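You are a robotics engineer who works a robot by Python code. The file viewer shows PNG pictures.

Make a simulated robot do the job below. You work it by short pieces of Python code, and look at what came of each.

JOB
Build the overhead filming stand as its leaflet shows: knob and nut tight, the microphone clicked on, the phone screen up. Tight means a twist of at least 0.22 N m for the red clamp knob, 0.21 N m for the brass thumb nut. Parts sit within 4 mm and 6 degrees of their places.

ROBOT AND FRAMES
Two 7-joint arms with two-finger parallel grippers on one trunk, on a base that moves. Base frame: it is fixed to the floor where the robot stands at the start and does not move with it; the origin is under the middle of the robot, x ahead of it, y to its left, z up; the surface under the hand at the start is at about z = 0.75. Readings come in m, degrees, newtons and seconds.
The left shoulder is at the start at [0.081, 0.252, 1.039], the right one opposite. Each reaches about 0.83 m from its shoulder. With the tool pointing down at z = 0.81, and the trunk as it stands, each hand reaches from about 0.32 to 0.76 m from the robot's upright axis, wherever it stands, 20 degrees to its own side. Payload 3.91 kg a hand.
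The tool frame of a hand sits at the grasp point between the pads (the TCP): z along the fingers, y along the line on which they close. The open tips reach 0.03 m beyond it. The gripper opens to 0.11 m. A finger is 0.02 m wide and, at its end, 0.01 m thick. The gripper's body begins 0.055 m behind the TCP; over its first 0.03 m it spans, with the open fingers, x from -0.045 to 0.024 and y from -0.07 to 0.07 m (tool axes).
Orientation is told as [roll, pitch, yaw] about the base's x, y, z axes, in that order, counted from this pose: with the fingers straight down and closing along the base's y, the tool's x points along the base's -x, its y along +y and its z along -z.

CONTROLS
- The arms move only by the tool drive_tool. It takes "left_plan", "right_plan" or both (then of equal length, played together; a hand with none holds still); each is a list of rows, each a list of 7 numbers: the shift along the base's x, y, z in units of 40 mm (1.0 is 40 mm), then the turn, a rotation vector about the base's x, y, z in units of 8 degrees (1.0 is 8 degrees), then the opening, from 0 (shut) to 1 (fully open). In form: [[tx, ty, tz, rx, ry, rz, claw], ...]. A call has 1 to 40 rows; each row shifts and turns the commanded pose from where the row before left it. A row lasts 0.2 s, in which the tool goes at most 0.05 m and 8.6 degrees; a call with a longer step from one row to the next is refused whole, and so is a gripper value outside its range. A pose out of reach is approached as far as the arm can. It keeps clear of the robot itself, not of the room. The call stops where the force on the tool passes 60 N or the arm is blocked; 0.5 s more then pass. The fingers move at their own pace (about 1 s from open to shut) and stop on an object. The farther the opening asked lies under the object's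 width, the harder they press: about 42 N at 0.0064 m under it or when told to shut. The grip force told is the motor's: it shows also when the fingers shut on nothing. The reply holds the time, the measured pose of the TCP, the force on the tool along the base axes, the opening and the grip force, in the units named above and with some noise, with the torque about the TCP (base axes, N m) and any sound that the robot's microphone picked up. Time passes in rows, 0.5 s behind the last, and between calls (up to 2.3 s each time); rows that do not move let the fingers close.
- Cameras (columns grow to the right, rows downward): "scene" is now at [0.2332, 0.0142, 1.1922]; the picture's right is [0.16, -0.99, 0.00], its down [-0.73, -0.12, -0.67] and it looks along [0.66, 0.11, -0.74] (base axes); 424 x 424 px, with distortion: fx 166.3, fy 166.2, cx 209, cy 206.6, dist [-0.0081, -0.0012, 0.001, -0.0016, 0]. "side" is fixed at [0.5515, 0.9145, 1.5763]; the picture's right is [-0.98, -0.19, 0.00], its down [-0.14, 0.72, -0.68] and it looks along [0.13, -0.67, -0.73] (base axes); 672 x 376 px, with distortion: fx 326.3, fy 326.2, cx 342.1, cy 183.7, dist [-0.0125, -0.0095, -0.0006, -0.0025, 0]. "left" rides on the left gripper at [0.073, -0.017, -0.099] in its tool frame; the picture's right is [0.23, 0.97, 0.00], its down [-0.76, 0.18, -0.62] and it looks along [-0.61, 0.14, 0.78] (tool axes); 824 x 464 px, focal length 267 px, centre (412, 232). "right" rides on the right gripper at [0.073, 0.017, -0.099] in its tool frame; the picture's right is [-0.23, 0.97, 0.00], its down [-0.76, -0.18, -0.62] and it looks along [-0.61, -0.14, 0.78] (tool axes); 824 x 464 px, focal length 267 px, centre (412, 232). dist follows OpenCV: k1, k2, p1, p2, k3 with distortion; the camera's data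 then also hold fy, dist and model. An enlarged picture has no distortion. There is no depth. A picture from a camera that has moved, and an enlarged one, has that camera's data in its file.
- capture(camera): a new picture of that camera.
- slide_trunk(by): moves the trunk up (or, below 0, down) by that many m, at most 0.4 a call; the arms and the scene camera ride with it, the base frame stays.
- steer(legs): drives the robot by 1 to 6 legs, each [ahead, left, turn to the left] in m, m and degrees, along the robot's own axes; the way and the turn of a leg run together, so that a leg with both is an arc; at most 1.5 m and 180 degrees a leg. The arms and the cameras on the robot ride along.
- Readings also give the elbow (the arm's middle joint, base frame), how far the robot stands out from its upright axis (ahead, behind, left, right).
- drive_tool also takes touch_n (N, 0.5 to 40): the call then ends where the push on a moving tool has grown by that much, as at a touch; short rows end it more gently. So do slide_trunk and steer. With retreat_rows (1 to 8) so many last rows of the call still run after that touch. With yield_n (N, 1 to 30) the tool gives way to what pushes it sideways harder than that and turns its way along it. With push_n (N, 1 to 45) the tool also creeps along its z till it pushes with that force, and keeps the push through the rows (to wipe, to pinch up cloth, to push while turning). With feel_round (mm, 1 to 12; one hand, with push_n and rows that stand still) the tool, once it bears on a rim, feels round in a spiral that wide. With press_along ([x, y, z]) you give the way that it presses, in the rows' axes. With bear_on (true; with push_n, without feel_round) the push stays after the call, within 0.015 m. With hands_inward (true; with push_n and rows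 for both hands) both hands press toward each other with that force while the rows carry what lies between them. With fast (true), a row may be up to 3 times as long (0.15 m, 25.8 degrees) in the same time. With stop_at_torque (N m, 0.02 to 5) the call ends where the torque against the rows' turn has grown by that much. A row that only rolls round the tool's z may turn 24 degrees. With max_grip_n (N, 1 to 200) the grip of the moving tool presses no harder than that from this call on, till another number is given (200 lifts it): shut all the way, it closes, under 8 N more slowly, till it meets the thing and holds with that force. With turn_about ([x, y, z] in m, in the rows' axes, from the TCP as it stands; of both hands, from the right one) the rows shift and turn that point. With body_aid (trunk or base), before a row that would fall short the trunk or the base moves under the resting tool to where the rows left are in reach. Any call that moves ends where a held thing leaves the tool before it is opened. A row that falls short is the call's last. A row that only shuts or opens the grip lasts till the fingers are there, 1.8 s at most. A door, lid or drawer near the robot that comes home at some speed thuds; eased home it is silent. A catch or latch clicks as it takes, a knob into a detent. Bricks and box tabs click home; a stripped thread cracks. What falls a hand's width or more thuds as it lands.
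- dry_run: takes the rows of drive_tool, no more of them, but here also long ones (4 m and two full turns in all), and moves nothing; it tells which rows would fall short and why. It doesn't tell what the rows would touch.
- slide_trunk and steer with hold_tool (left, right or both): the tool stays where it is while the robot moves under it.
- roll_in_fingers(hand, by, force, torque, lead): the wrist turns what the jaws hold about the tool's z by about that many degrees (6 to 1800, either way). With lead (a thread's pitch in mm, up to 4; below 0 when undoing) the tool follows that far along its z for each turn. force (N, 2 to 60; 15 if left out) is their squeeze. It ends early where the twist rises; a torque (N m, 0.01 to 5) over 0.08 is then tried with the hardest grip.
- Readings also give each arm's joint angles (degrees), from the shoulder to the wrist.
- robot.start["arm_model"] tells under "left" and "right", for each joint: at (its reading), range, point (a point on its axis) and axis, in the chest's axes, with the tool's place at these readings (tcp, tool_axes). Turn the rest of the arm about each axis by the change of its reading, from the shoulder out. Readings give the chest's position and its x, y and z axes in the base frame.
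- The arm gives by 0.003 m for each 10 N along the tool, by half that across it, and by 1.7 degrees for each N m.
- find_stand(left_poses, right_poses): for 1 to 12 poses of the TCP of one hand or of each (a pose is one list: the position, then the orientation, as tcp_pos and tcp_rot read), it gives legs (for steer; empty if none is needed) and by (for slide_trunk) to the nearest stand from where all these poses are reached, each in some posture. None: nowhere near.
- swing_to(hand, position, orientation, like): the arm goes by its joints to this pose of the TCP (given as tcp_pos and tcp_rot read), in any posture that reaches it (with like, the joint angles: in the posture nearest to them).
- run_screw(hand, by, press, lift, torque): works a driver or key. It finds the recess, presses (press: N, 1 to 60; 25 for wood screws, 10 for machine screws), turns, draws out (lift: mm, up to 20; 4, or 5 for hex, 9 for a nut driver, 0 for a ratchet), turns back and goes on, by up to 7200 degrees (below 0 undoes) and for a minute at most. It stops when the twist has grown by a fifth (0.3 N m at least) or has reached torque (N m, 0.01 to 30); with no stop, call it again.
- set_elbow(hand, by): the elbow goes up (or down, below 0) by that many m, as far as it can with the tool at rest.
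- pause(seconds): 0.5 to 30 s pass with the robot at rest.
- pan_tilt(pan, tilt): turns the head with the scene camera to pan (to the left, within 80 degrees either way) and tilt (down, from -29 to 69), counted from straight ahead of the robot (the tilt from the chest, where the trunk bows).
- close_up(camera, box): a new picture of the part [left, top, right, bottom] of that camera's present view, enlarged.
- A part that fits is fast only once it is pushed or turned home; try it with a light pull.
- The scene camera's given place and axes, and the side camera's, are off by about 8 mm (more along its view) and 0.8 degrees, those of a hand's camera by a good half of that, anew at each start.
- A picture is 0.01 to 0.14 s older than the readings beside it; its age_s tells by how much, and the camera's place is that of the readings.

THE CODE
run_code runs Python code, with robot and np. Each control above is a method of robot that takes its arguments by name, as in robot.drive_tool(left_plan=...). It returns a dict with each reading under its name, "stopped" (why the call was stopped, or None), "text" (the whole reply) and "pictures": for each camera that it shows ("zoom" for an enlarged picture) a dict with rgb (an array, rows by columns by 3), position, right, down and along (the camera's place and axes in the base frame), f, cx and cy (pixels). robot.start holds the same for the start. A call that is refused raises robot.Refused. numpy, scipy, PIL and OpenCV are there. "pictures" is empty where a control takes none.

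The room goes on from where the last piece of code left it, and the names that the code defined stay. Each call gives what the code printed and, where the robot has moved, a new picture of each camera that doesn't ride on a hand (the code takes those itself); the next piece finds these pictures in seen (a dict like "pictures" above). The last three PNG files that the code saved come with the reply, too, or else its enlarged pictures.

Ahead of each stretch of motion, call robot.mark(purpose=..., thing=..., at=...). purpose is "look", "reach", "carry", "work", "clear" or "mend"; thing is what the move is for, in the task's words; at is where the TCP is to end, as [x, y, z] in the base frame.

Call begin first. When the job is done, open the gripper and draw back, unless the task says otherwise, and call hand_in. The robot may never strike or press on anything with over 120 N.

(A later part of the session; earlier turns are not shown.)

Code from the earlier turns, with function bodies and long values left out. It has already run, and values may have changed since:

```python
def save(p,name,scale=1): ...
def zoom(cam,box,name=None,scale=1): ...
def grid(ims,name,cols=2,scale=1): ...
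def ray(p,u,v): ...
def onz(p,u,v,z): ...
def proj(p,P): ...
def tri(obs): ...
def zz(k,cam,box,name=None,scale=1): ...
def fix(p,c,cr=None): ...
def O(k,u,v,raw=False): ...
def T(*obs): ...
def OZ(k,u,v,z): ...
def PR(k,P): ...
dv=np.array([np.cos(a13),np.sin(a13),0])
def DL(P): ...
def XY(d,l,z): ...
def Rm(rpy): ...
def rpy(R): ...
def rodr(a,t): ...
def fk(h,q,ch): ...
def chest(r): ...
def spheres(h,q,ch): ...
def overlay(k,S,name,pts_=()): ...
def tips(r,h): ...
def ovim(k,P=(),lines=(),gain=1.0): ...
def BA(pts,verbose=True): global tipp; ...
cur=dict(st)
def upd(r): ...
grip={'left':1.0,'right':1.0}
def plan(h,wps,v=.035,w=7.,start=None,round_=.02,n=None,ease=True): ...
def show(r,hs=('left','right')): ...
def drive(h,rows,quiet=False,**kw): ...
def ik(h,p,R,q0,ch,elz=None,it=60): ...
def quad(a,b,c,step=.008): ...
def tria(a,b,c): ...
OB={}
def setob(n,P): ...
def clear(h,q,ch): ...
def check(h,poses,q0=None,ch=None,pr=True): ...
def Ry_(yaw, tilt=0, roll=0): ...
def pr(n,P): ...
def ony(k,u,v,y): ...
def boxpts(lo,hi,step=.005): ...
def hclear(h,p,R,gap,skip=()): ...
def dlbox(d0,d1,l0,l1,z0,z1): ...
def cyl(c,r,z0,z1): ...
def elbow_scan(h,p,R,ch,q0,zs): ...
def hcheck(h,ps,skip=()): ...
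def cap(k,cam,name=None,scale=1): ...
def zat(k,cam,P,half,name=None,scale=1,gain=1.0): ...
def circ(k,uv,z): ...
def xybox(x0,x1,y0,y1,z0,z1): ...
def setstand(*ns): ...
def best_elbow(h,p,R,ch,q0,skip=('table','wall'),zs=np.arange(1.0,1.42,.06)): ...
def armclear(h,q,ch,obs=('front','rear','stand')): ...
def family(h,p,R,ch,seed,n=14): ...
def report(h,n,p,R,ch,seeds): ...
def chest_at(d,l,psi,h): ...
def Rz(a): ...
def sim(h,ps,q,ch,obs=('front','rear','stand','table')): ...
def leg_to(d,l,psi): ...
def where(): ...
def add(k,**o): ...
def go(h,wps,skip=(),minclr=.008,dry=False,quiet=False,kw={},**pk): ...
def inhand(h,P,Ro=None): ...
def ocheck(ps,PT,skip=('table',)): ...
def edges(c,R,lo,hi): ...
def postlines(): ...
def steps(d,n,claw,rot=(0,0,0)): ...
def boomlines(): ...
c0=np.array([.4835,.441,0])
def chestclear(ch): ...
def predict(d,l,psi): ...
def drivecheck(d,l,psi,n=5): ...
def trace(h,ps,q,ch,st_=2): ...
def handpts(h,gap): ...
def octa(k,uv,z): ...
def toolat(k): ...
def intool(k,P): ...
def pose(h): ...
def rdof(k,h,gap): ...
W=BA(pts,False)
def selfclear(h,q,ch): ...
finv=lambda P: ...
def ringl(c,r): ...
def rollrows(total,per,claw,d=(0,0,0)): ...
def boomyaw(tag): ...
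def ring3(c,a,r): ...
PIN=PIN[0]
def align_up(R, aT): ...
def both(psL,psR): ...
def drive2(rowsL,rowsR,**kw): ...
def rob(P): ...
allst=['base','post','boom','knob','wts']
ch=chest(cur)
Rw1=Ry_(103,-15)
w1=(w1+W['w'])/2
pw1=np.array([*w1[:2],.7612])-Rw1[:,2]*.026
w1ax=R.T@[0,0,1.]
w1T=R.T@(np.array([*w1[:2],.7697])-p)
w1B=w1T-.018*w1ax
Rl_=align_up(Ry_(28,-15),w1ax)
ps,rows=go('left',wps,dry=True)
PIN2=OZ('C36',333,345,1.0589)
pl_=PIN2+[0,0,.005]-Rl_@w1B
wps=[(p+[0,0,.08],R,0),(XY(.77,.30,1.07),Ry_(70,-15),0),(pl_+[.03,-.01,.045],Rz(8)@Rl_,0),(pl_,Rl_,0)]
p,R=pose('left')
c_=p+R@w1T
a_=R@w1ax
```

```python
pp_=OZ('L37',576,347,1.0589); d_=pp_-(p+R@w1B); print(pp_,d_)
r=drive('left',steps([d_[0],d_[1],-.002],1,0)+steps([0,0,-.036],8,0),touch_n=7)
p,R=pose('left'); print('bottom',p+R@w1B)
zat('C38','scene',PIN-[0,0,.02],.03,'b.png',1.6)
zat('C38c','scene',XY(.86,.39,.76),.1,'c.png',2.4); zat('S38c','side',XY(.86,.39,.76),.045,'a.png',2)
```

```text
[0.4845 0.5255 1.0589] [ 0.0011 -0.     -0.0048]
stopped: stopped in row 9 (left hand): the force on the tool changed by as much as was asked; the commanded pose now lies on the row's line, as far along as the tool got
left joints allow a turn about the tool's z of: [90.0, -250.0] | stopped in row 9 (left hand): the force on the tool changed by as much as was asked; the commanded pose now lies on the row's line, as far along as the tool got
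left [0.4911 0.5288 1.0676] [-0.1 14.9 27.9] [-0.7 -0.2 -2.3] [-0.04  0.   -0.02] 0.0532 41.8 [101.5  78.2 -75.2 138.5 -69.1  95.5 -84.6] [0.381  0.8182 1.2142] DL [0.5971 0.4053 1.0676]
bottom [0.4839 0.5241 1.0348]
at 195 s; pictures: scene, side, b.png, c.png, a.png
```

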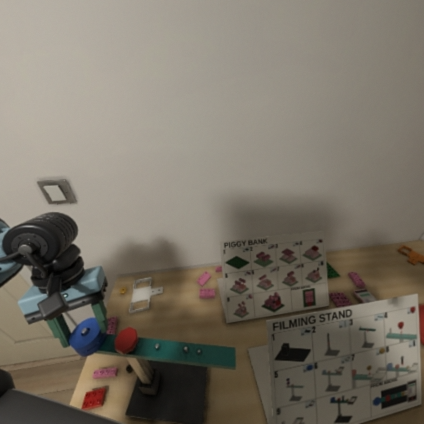

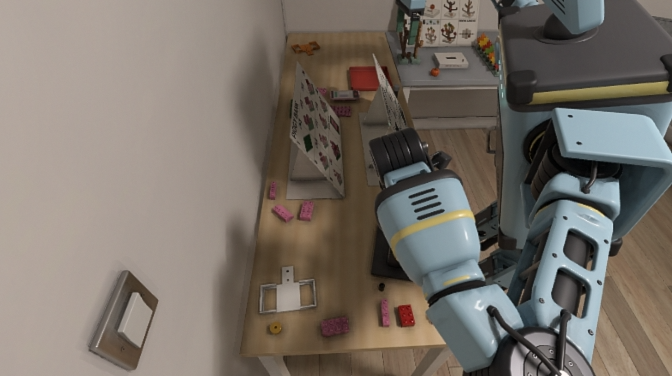

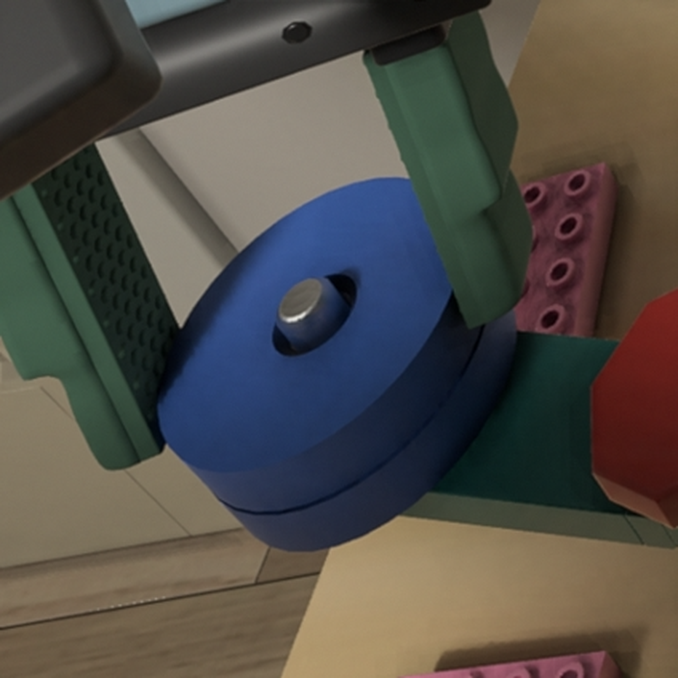

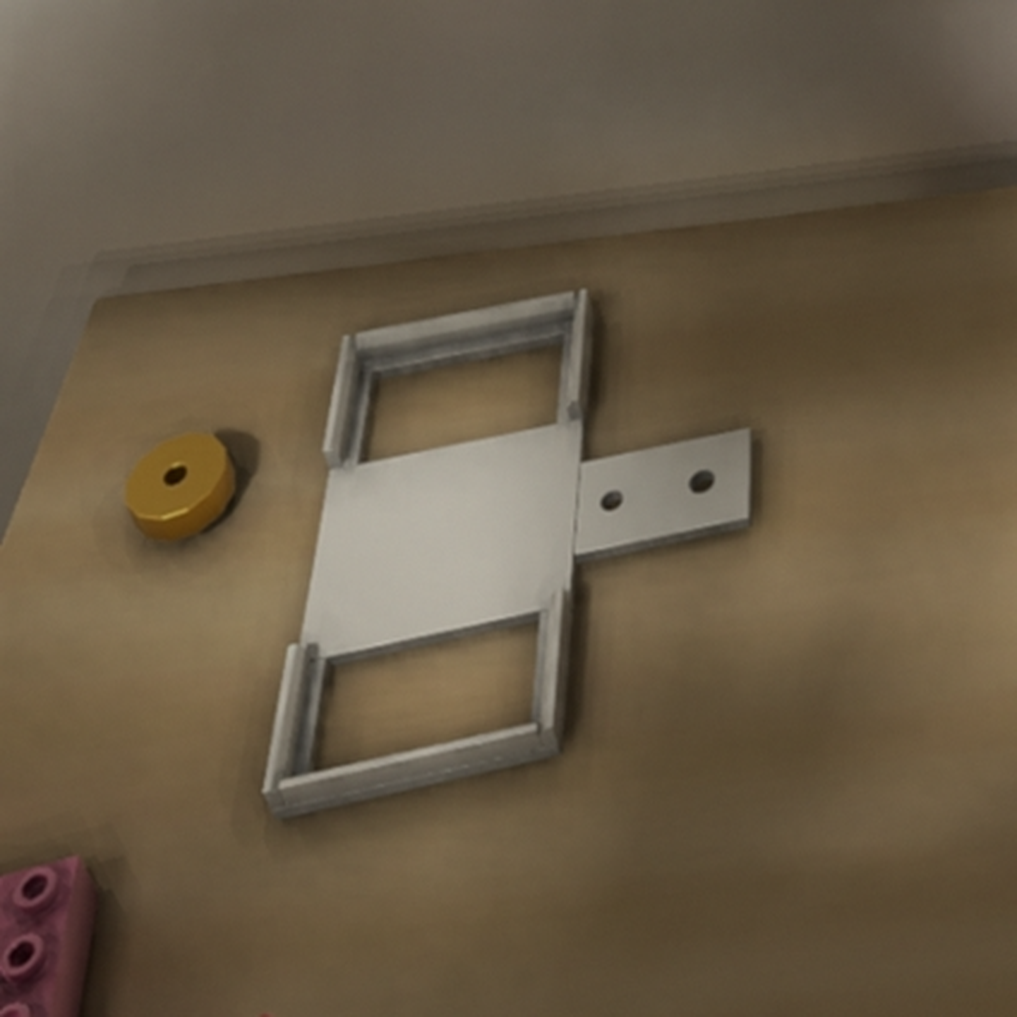

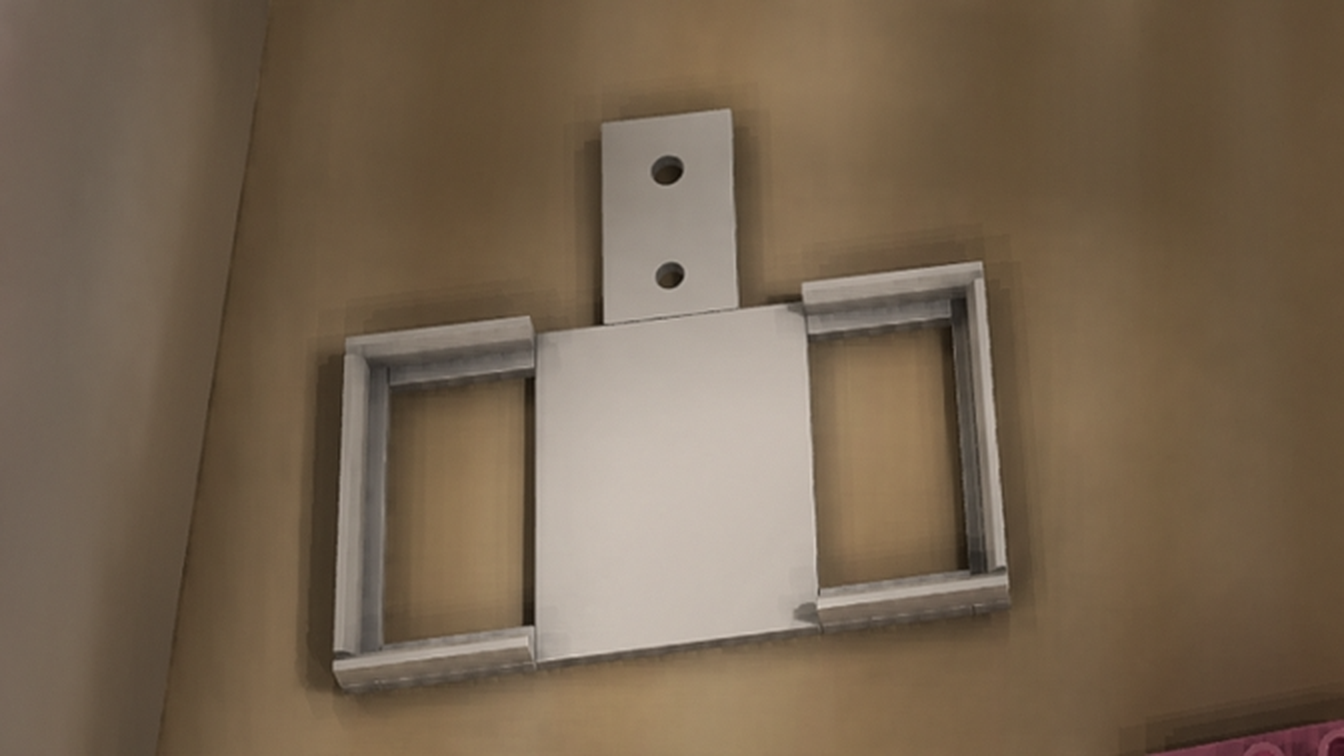

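```python
CR={n:T(('C38c',*a),('S38c',*b)) for n,a,b in [('nl',(263,795),(1008,581)),('nr',(558,728),(982,262)),('fr',(588,290),(345,338)),('fl',(344,336),(332,668)),('h1',(702,481),(667,170)),('h2',(611,500),(670,275)),('wl',(289,646),(818,606)),('wr',(569,591),(803,282))]}
for n in CR: pr(n,CR[n]); CR[n]=CR[n][0]
cc=(CR['nl']+CR['nr']+CR['fr']+CR['fl'])/4; lon=CR['fl']-CR['nl']+CR['fr']-CR['nr']; lon[2]=0; print('len',np.linalg.norm(lon)/2,'wid',np.linalg.norm(CR['nl']-CR['nr']),np.linalg.norm(CR['fl']-CR['fr'])); lon/=np.linalg.norm(lon); cyaw=np.degrees(np.arctan2(lon[1],lon[0])); print(cc,cyaw)
lat=np.cross([0,0,1],lon)
for n in CR: print(n,((CR[n]-cc)@lon).round(4),((CR[n]-cc)@lat).round(4))
Rc_=Ry_(cyaw+180); pc_=cc-.046*lon; pc_[2]=.7835
setstand(*allst); OB.pop('cradle0'); setob('nut',cyl(W['nut'],.015,.75,.768)); setob('brickL',dlbox(.715,.79,.47,.53,.75,.776))
p,R=pose('left'); grip['left']=.68
wps=[(p+[.004,.002,.055],R,.72),(XY(.74,.41,1.1),Ry_(85,-6),.8),(XY(.81,.405,.98),Ry_(150),.82),(pc_+[0,0,.06],Rc_,.82),(pc_,Rc_,.8)]
ps,rows=go('left',wps,dry=True,w=7.6); trace('left',ps,np.array(cur['left_joint angles']),ch,6)
```

```text
nl [0.6671 0.6053 0.7647] DL [0.7857 0.4404 0.7647] [0.0005, 0.0005]
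nr [0.6905 0.5351 0.763 ] DL [0.7929 0.3668 0.763 ] [0.0001, 0.0001]
fr [0.8236 0.5793 0.7645] DL [0.9325 0.38   0.7645] [0.0002, 0.0002]
fl [0.8008 0.649  0.7652] DL [0.9259 0.453  0.7652] [0.0003, 0.0003]
h1 [0.768  0.5235 0.7563] DL [0.8658 0.3381 0.7563] [0.0001, 0.0001]
h2 [0.7597 0.5483 0.7566] DL [0.8633 0.3641 0.7566] [0.0001, 0.0001]
wl [0.7052 0.6178 0.7652] DL [0.8257 0.4441 0.7652] [0.0002, 0.0002]
wr [0.7284 0.5472 0.7627] DL [0.8325 0.3701 0.7627] [0.0003, 0.0003]
len 0.1404572093220779 wid 0.07395350275826516 0.07328516504548128
[0.7455 0.5922 0.7644] 18.23318097221579
nl -0.0704 0.037
nr -0.07 -0.037
fr 0.0702 -0.0366
fl 0.0703 0.0366
h1 -0.0001 -0.0723
h2 -0.0002 -0.0461
wl -0.0302 0.037
wr -0.0304 -0.0373
28 rows err 0.000 clr (0.086, 'stand', 'fore', 27) margin [62 69 57  6 58 13 88] step 7 end [  79   53  -90   85 -106   66   59]
hand {'stand': (0.009, 0), 'nut': (0.054, 27), 'brickL': (0.01, 27)}
0 z1.083 {'stand': (0.074, 'body'), 'wall': (0.272, 'wr'), 'rear': (0.358, 'body')} elb [0.556 0.709 1.214] [103  78 -74 138 -66  97 -84]
6 z1.110 {'stand': (0.119, 'body'), 'wall': (0.21, 'wr'), 'rear': (0.348, 'body')} elb [0.572 0.697 1.221] [107  74 -74 124 -72 100 -60]
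12 z1.061 {'stand': (0.107, 'body'), 'wall': (0.141, 'body'), 'rear': (0.288, 'cam')} elb [0.595 0.677 1.21 ] [104  69 -79 113 -86  94 -25]
18 z0.978 {'stand': (0.124, 'body'), 'wall': (0.079, 'cam'), 'rear': (0.27, 'cam')} elb [0.619 0.649 1.184] [ 98  62 -85 102 -95  87  15]
24 z0.853 {'stand': (0.091, 'fore'), 'wall': (0.065, 'cam'), 'rear': (0.249, 'body')} elb [0.624 0.631 1.136] [  85   58  -88   93 -103   74   57]
27 z0.783 {'stand': (0.086, 'fore'), 'wall': (0.067, 'cam'), 'rear': (0.25, 'body')} elb [0.626 0.612 1.106] [  79   53  -90   85 -106   66   59]
at 195 s; pictures: none, as the robot has not moved
```

```python
robot.mark(purpose='reach',thing='phone cradle',at=list(map(float,pc_)))
r=drive('left',[[0,0,0,0,0,0,.68]]+rows); print(pc_,pose('left')[0])
cap('L39','left','a.png',1.4)
zat('C39','scene',c0+[0,-.13,1.02],.04,'b.png',2.2); zat('S39','side',c0+[0,-.13,1.02],.03,'c.png',1.6)
```

```text
stopped: None
left joints allow a turn about the tool's z of: [230.0, -110.0]
left [0.7024 0.5786 0.7833] [   0.2   -0.1 -162. ] [0.1 0.5 0.7] [-0.06  0.04 -0.01] 0.0881 0.0 [  78.6   53.2  -89.6   85.  -106.    66.    58.3] [0.4724 0.7396 1.105 ] DL [0.8142 0.4065 0.7833]
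[0.7018 0.5778 0.7835] [0.7013 0.5781 0.7809]
at 202 s; pictures: scene, side, a.png, b.png, c.png
```

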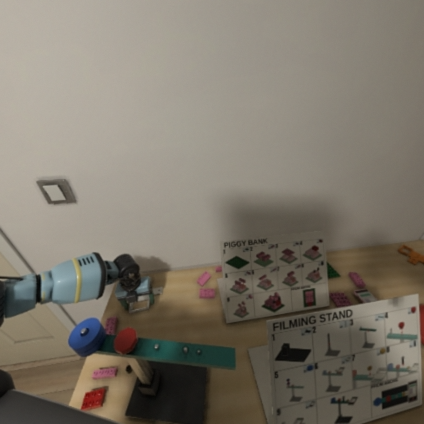

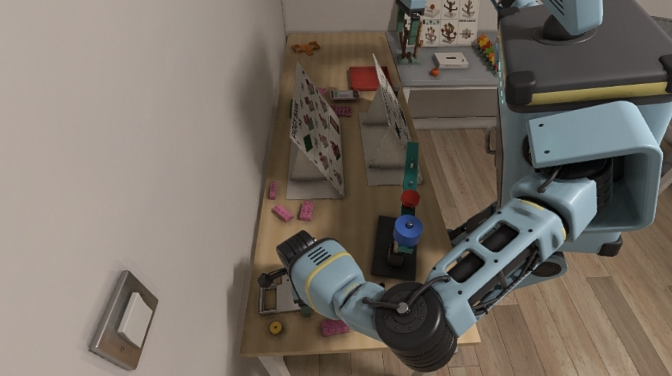

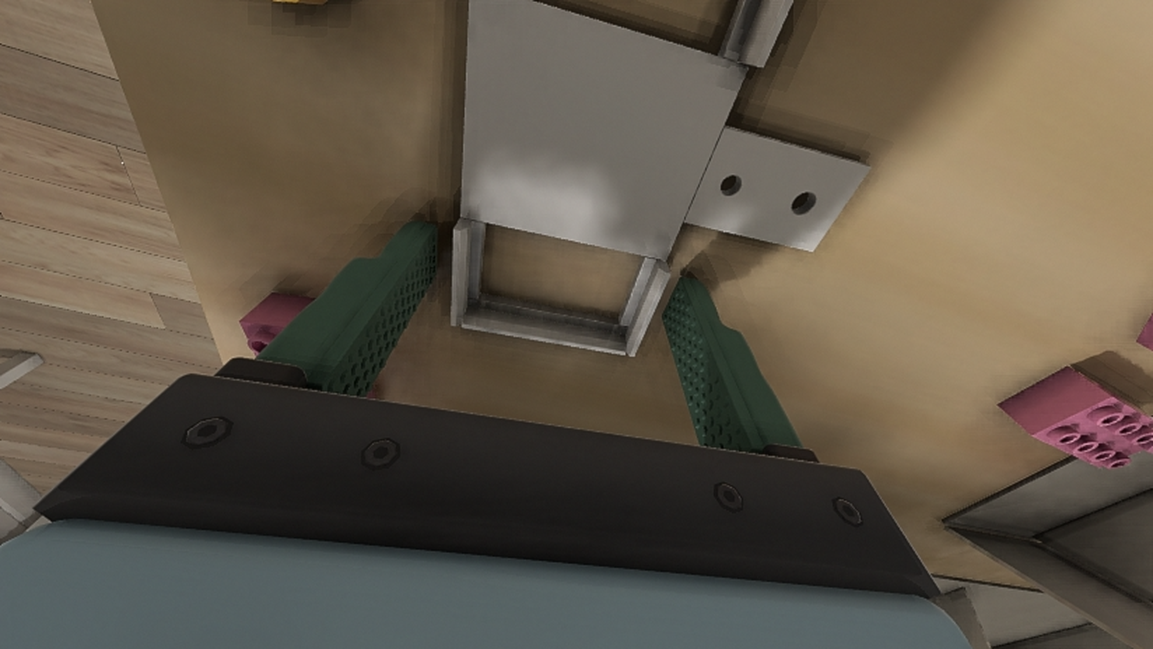

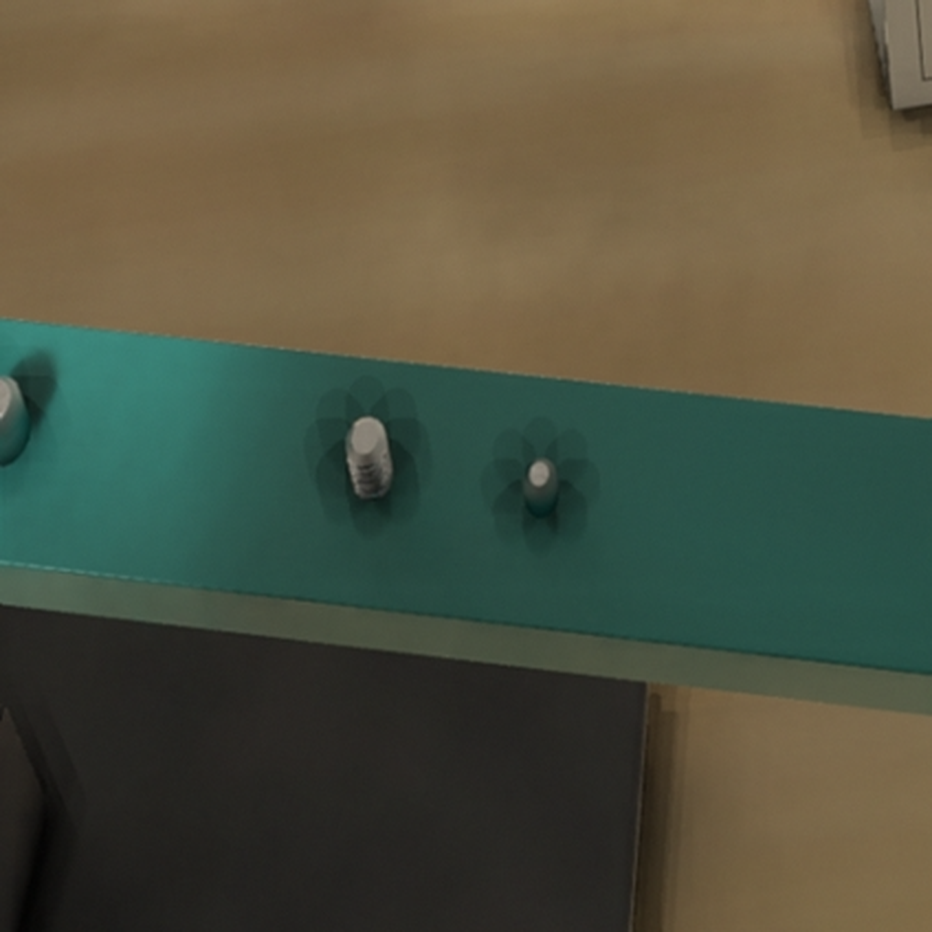

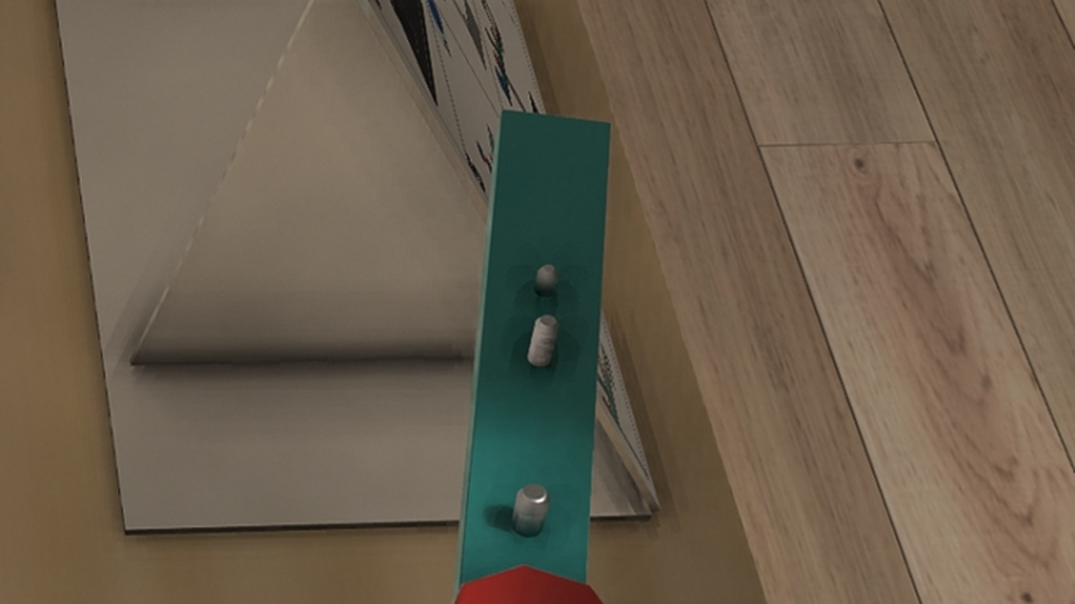

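```python
r=drive('left',[[0,0,0,0,0,0,0.0]],max_grip_n=25)
SU=T(('C39',367,436),('S39',546,321)); SP=T(('C39',540,472),('S39',547,270)); print(SU,SP); SU=SU[0];SP=SP[0]
print('boom yaw',np.degrees(np.arctan2(*(PIN2-SP)[[1,0]])))
zat('L40','left',(CR['h1']+CR['h2'])/2,.025,'a.png',1.5); cap('L40f','left','b.png',1.5)
```

```text
stopped: None
left joints allow a turn about the tool's z of: [230.0, -110.0]
left [0.7024 0.5787 0.7831] [   0.2   -0.1 -162. ] [ 0.3 -0.5  0.3] [ 0.   -0.01 -0.05] 0.0728 23.8 [  78.6   53.3  -89.6   85.  -106.1   65.9   58.4] [0.4724 0.7396 1.105 ] DL [0.8142 0.4066 0.7831]
(array([0.4825, 0.3258, 1.0299]), [0.0002, 0.0002]) (array([0.4824, 0.3   , 1.0239]), [0.0001, 0.0001])
boom yaw 89.84706648141086
at 203 s; pictures: scene, side, a.png, b.png
```

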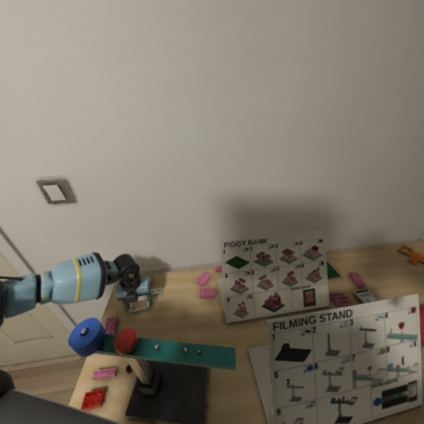

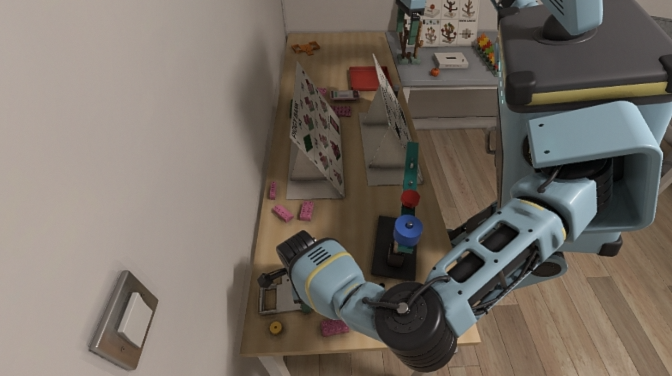

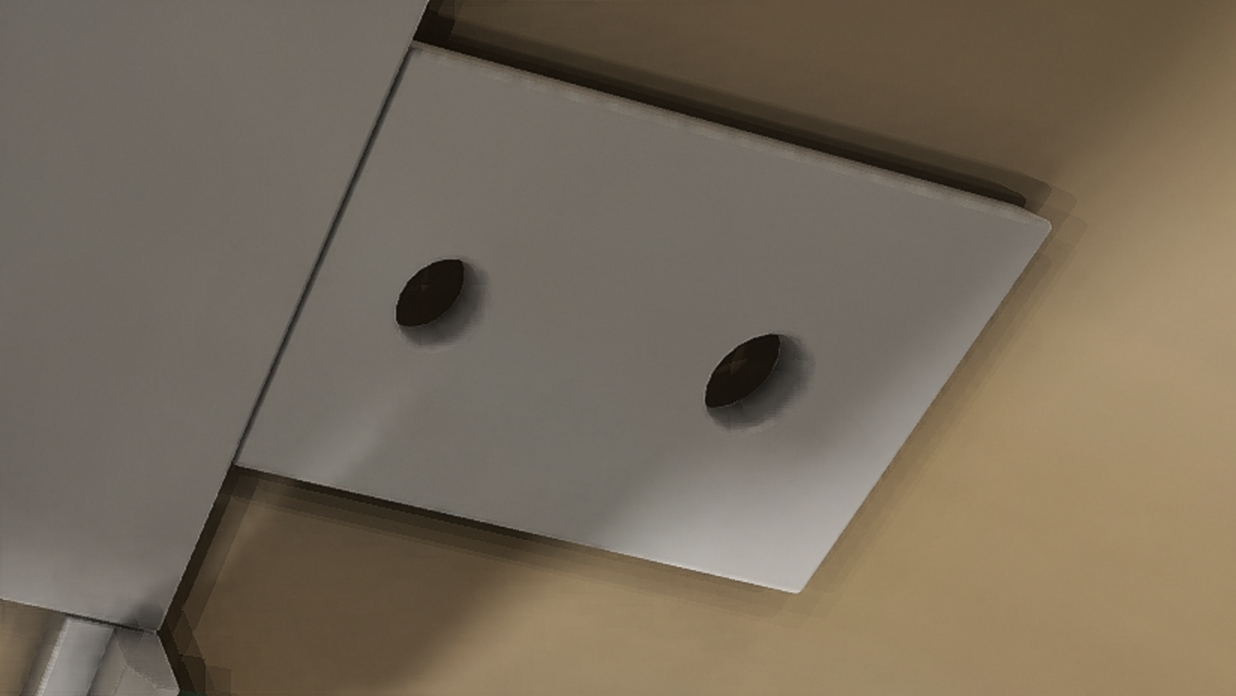

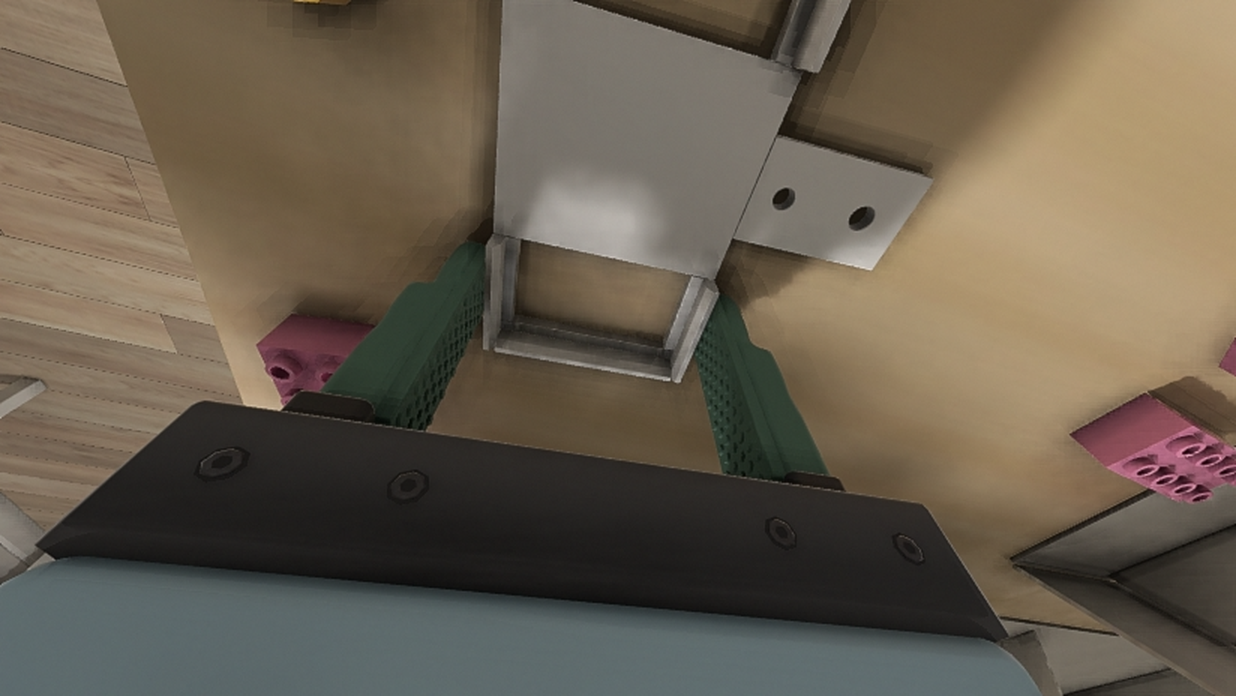

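```python
for z in(.752,.754,.756):
    a,b=[intool('L40',OZ('L40',*uv,z)) for uv in((759,381),(443,303))]; print(z,a,b,np.linalg.norm(a-b))
zc=.7548; h1T,h2T=[intool('L40',OZ('L40',*uv,zc)) for uv in((759,381),(443,303))]
p,R=pose('left'); upT=R.T@[0,0,1.]; tabT=(h1T-h2T); tabT-=upT*(tabT@upT); tabT/=np.linalg.norm(tabT); print(tabT)
tabT=np.array([0,np.sign(tabT[1]),0.]); tabT-=upT*(tabT@upT); tabT/=np.linalg.norm(tabT)
FT=np.stack([np.cross(tabT,upT),tabT,upT],1)   # cradle axes in the tool: x long, y toward tab, z up
crT=h1T+np.r_[boxpts(np.array([-.07,-.1095,-.004]),np.array([.07,-.035,.009])),boxpts(np.array([-.015,-.035,-.004]),np.array([.015,.015,0]))]@FT.T
Rc2=Rz(-.15)@FT.T; pc2=SU+[0,0,.008]-Rc2@h1T; print(pc2,rpy(Rc2))
wps=[(p+[0,0,.06]-.005*dv,R,0),(XY(.785,.38,.96),Ry_(150),0),(XY(.74,.30,1.08),Ry_(85),0),(pc2+[.04,.03,.05],Ry_(22),0),(pc2,Rc2,0)]
OB.pop('brickL')
ps,rows=go('left',wps,dry=True,w=7.6); ocheck(ps,crT); Q,s=sim('left',ps,np.array(cur['left_joint angles']),ch); print(min(selfclear('left',q,ch) for q in Q)); print(robot.dry_run(left_plan=rows)['text'])
```

```text
0.752 [0.0457 0.0735 0.029 ] [0.0456 0.0474 0.0289] 0.026161148201609065
0.754 [0.0461 0.0722 0.027 ] [0.046  0.0464 0.0269] 0.025730750999316335
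0.756 [0.0466 0.0708 0.025 ] [0.0465 0.0455 0.0249] 0.025300353797023643
[0.0028 1.     0.0041]
[0.5286 0.2539 1.0638] [ 0.2367 -0.04   -0.1502]
30 rows err 0.000 clr (0.085, 'stand', 'fore', 2) margin [59 41 58 25 58 14 98] step 6 end [106  18 -82 119 -87  98 -74]
hand {'stand': (0.028, 29)}
held {'wall': (0.049, 0), 'stand': (0.006, 29), 'nut': (0.024, 0)} zmin [0.764, 0.792, 0.819, 0.838, 0.856, 0.875, 0.893, 0.911, 0.929, 0.943, 0.957, 0.971, 0.984, 0.998, 1.012, 1.026, 1.039, 1.049, 1.055, 1.059, 1.063, 1.067, 1.071, 1.075, 1.078, 1.08, 1.071, 1.055, 1.04, 1.034]
(0.061, 'up')
every row is in reach
at 203 s; pictures: scene, side
```

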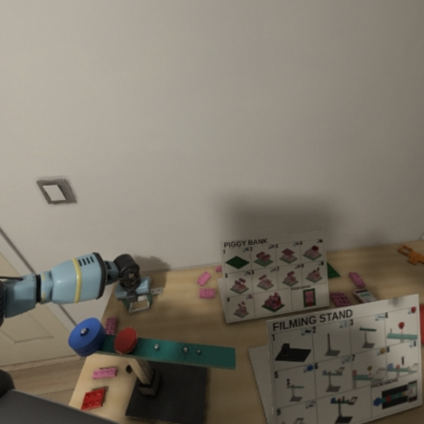

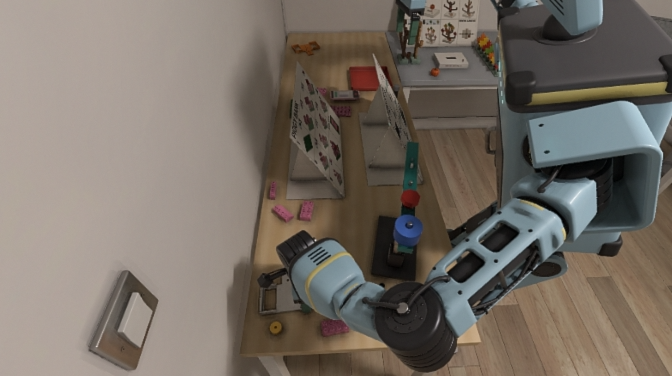

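```python
h1T,h2T=[intool('L40',OZ('L40',*uv,.754)) for uv in((759,381),(443,303))]
pc2=SU+[0,0,.008]-Rc2@h1T
wps=[(p+[0,0,.06]-.005*dv,R,0),(XY(.785,.38,.96),Ry_(150),0),(XY(.74,.30,1.08),Ry_(85),0),(pc2+[.04,.03,.05],Ry_(22),0),(pc2,Rc2,0)]
robot.mark(purpose='carry',thing='phone cradle',at=list(map(float,pc2-[0,0,.017])))
r=go('left',wps,w=7.6)
def crviews(tag):
    p,R=pose('left'); print('holes',p+R@h1T,p+R@h2T,'pins',SU,SP,rpy(R))
    L_=ring3(p+R@h1T,R@upT,.0035)+ring3(p+R@h2T,R@upT,.003)
    zat('L'+tag,'left',(SU+SP)/2,.022,None,1.4); save(ovim('L'+tag,P=[SU,SP],lines=L_,gain=1.2),'a.png')
    zat('C'+tag,'scene',(SU+SP)/2,.03,None,2.2); save(ovim('C'+tag,P=[SU,SP],lines=L_,gain=1.2),'b.png')
    zat('S'+tag,'side',(SU+SP)/2,.03,None,1.6); save(ovim('S'+tag,P=[SU,SP],lines=L_,gain=1.2),'c.png')
crviews('41')
```

```text
30 rows err 0.000 clr (0.085, 'stand', 'fore', 2) margin [59 41 58 25 58 14 98] step 6 end [106  18 -81 119 -87  98 -74]
hand {'stand': (0.029, 29)}
stopped: None
left joints allow a turn about the tool's z of: [90.0, -250.0]
left [0.5304 0.2546 1.066 ] [ 0.1  0.2 -0.1] [ 0.6 -0.5 -0.3] [-0.04 -0.01 -0.01] 0.0728 24.3 [105.9  18.4 -81.1 119.1 -86.8  98.1 -73.9] [0.5848 0.5548 1.2096] DL [0.574  0.1293 1.066 ]
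holes [0.4837 0.3254 1.0387] [0.4838 0.2997 1.0388] pins [0.4825 0.3258 1.0299] [0.4824 0.3    1.0239] [0.0992 0.0972 0.0719]
at 210 s; pictures: scene, side, a.png, b.png, c.png
```

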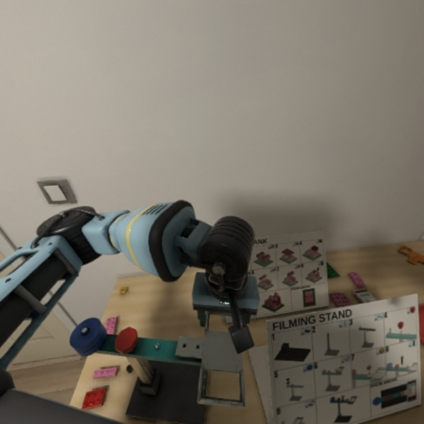

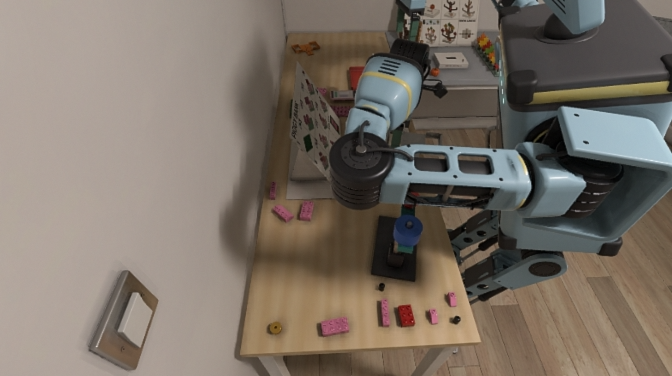

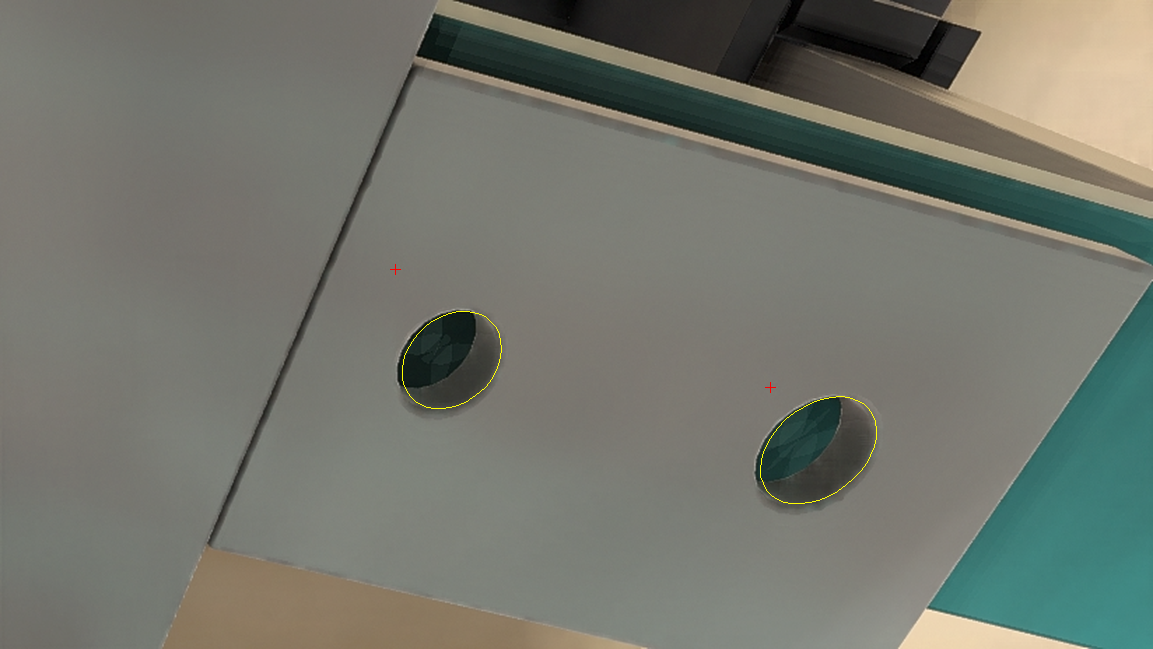

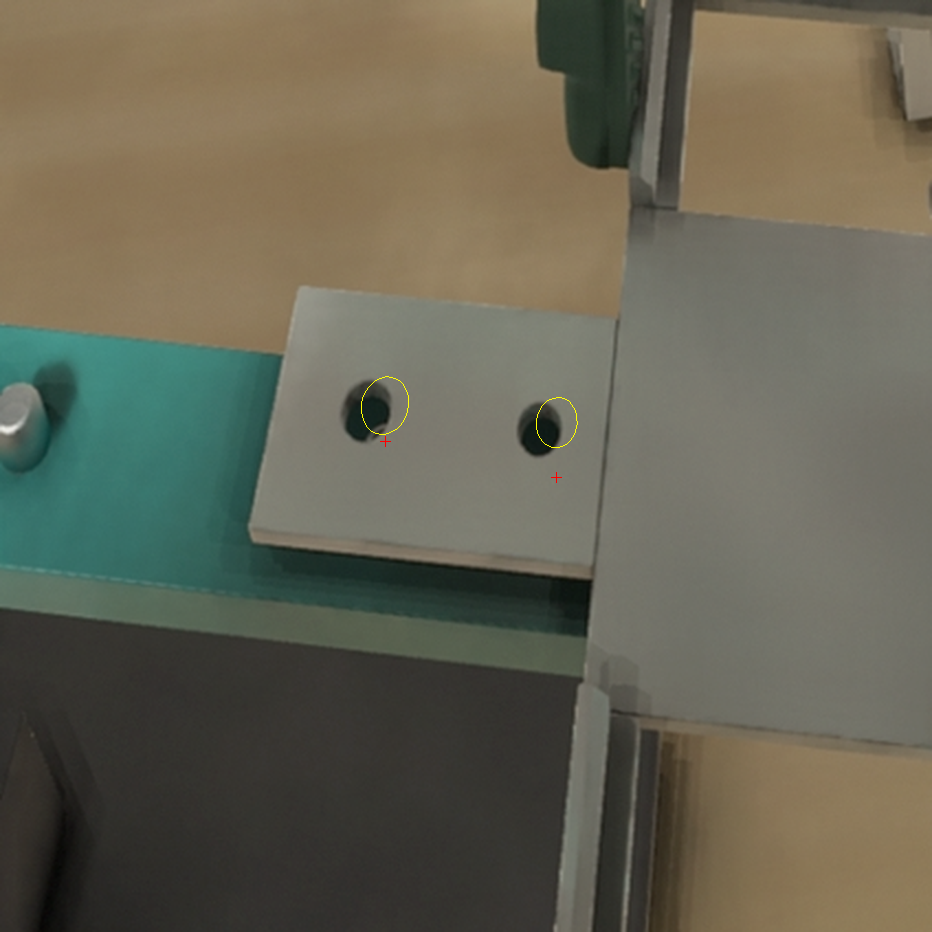

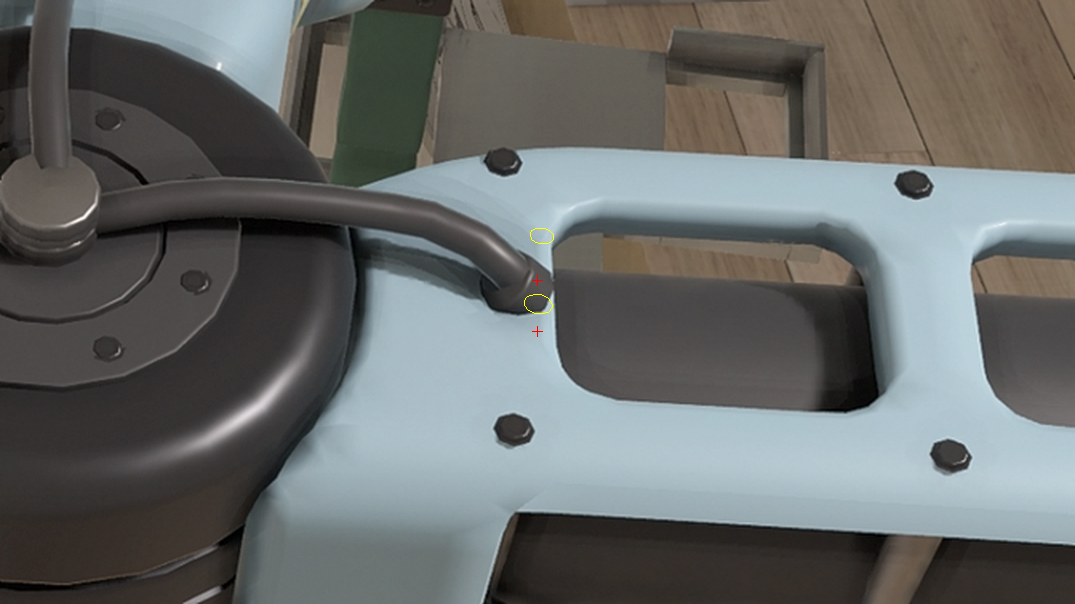

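```python
a=OZ('C41',366,411,1.0388); b=OZ('C41',539,429,1.0388); print(a,b,SU-a,SP-b)
print('mic pin',OZ('C41',14,408,1.027),T(('C39',2,398),('S39',534,494)))
print('boom near edge',OZ('L41',435,14,1.0165),OZ('L41',1150,231,1.0165),'far',OZ('L41',929,608,1.0165), 'tab near', OZ('L41',413,68,1.0388),OZ('L41',1150,272,1.0388),'tab far',OZ('L41',209,545,1.0388))
print('scene boom edges',OZ('C41',100,333,1.0165),OZ('C41',100,577,1.0165),OZ('C41',560,633,1.0165))
```

```text
[0.4827 0.3281 1.0388] [0.4828 0.3022 1.0388] [-0.0002 -0.0023 -0.0089] [-0.0004 -0.0022 -0.0149]
mic pin [0.4827 0.3838 1.027 ] (array([0.483 , 0.3829, 1.0263]), [0.0004, 0.0004])
boom near edge [0.4682 0.2982 1.0165] [0.4691 0.3542 1.0165] far [0.4979 0.357  1.0165] tab near [0.4692 0.2897 1.0388] [0.4693 0.3384 1.0388] tab far [0.4985 0.2898 1.0388]
scene boom edges [0.4971 0.3766 1.0165] [0.4674 0.3668 1.0165] [0.467  0.2977 1.0165]
at 210 s; pictures: none, as the robot has not moved
```

```python
z0=cur['left_tcp_pos'][2]
r=drive('left',steps([-.0004,-.0023,-.001],1,0)+steps([0,0,-.023],9,0),touch_n=3)
print('down',z0-cur['left_tcp_pos'][2]); crviews('42')
```

```text
stopped: stopped in row 9 (left hand): the force on the tool changed by as much as was asked; the commanded pose now lies on the row's line, as far along as the tool got
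left joints allow a turn about the tool's z of: [90.0, -240.0] | stopped in row 9 (left hand): the force on the tool changed by as much as was asked; the commanded pose now lies on the row's line, as far along as the tool got
left [0.5295 0.2523 1.0493] [0.1 0.1 0. ] [-0.2  0.2  0.6] [-0.03  0.03 -0.01] 0.0728 24.1 [104.3  18.  -82.7 119.3 -89.3  97.  -73.6] [0.587  0.5538 1.2012] DL [0.5726 0.1272 1.0493]
down 0.01670000000000016
holes [0.4817 0.323  1.0211] [0.4818 0.2973 1.0211] pins [0.4825 0.3258 1.0299] [0.4824 0.3    1.0239] [0.1114 0.0709 0.0364]
at 212 s; pictures: scene, side, a.png, b.png, c.png
```

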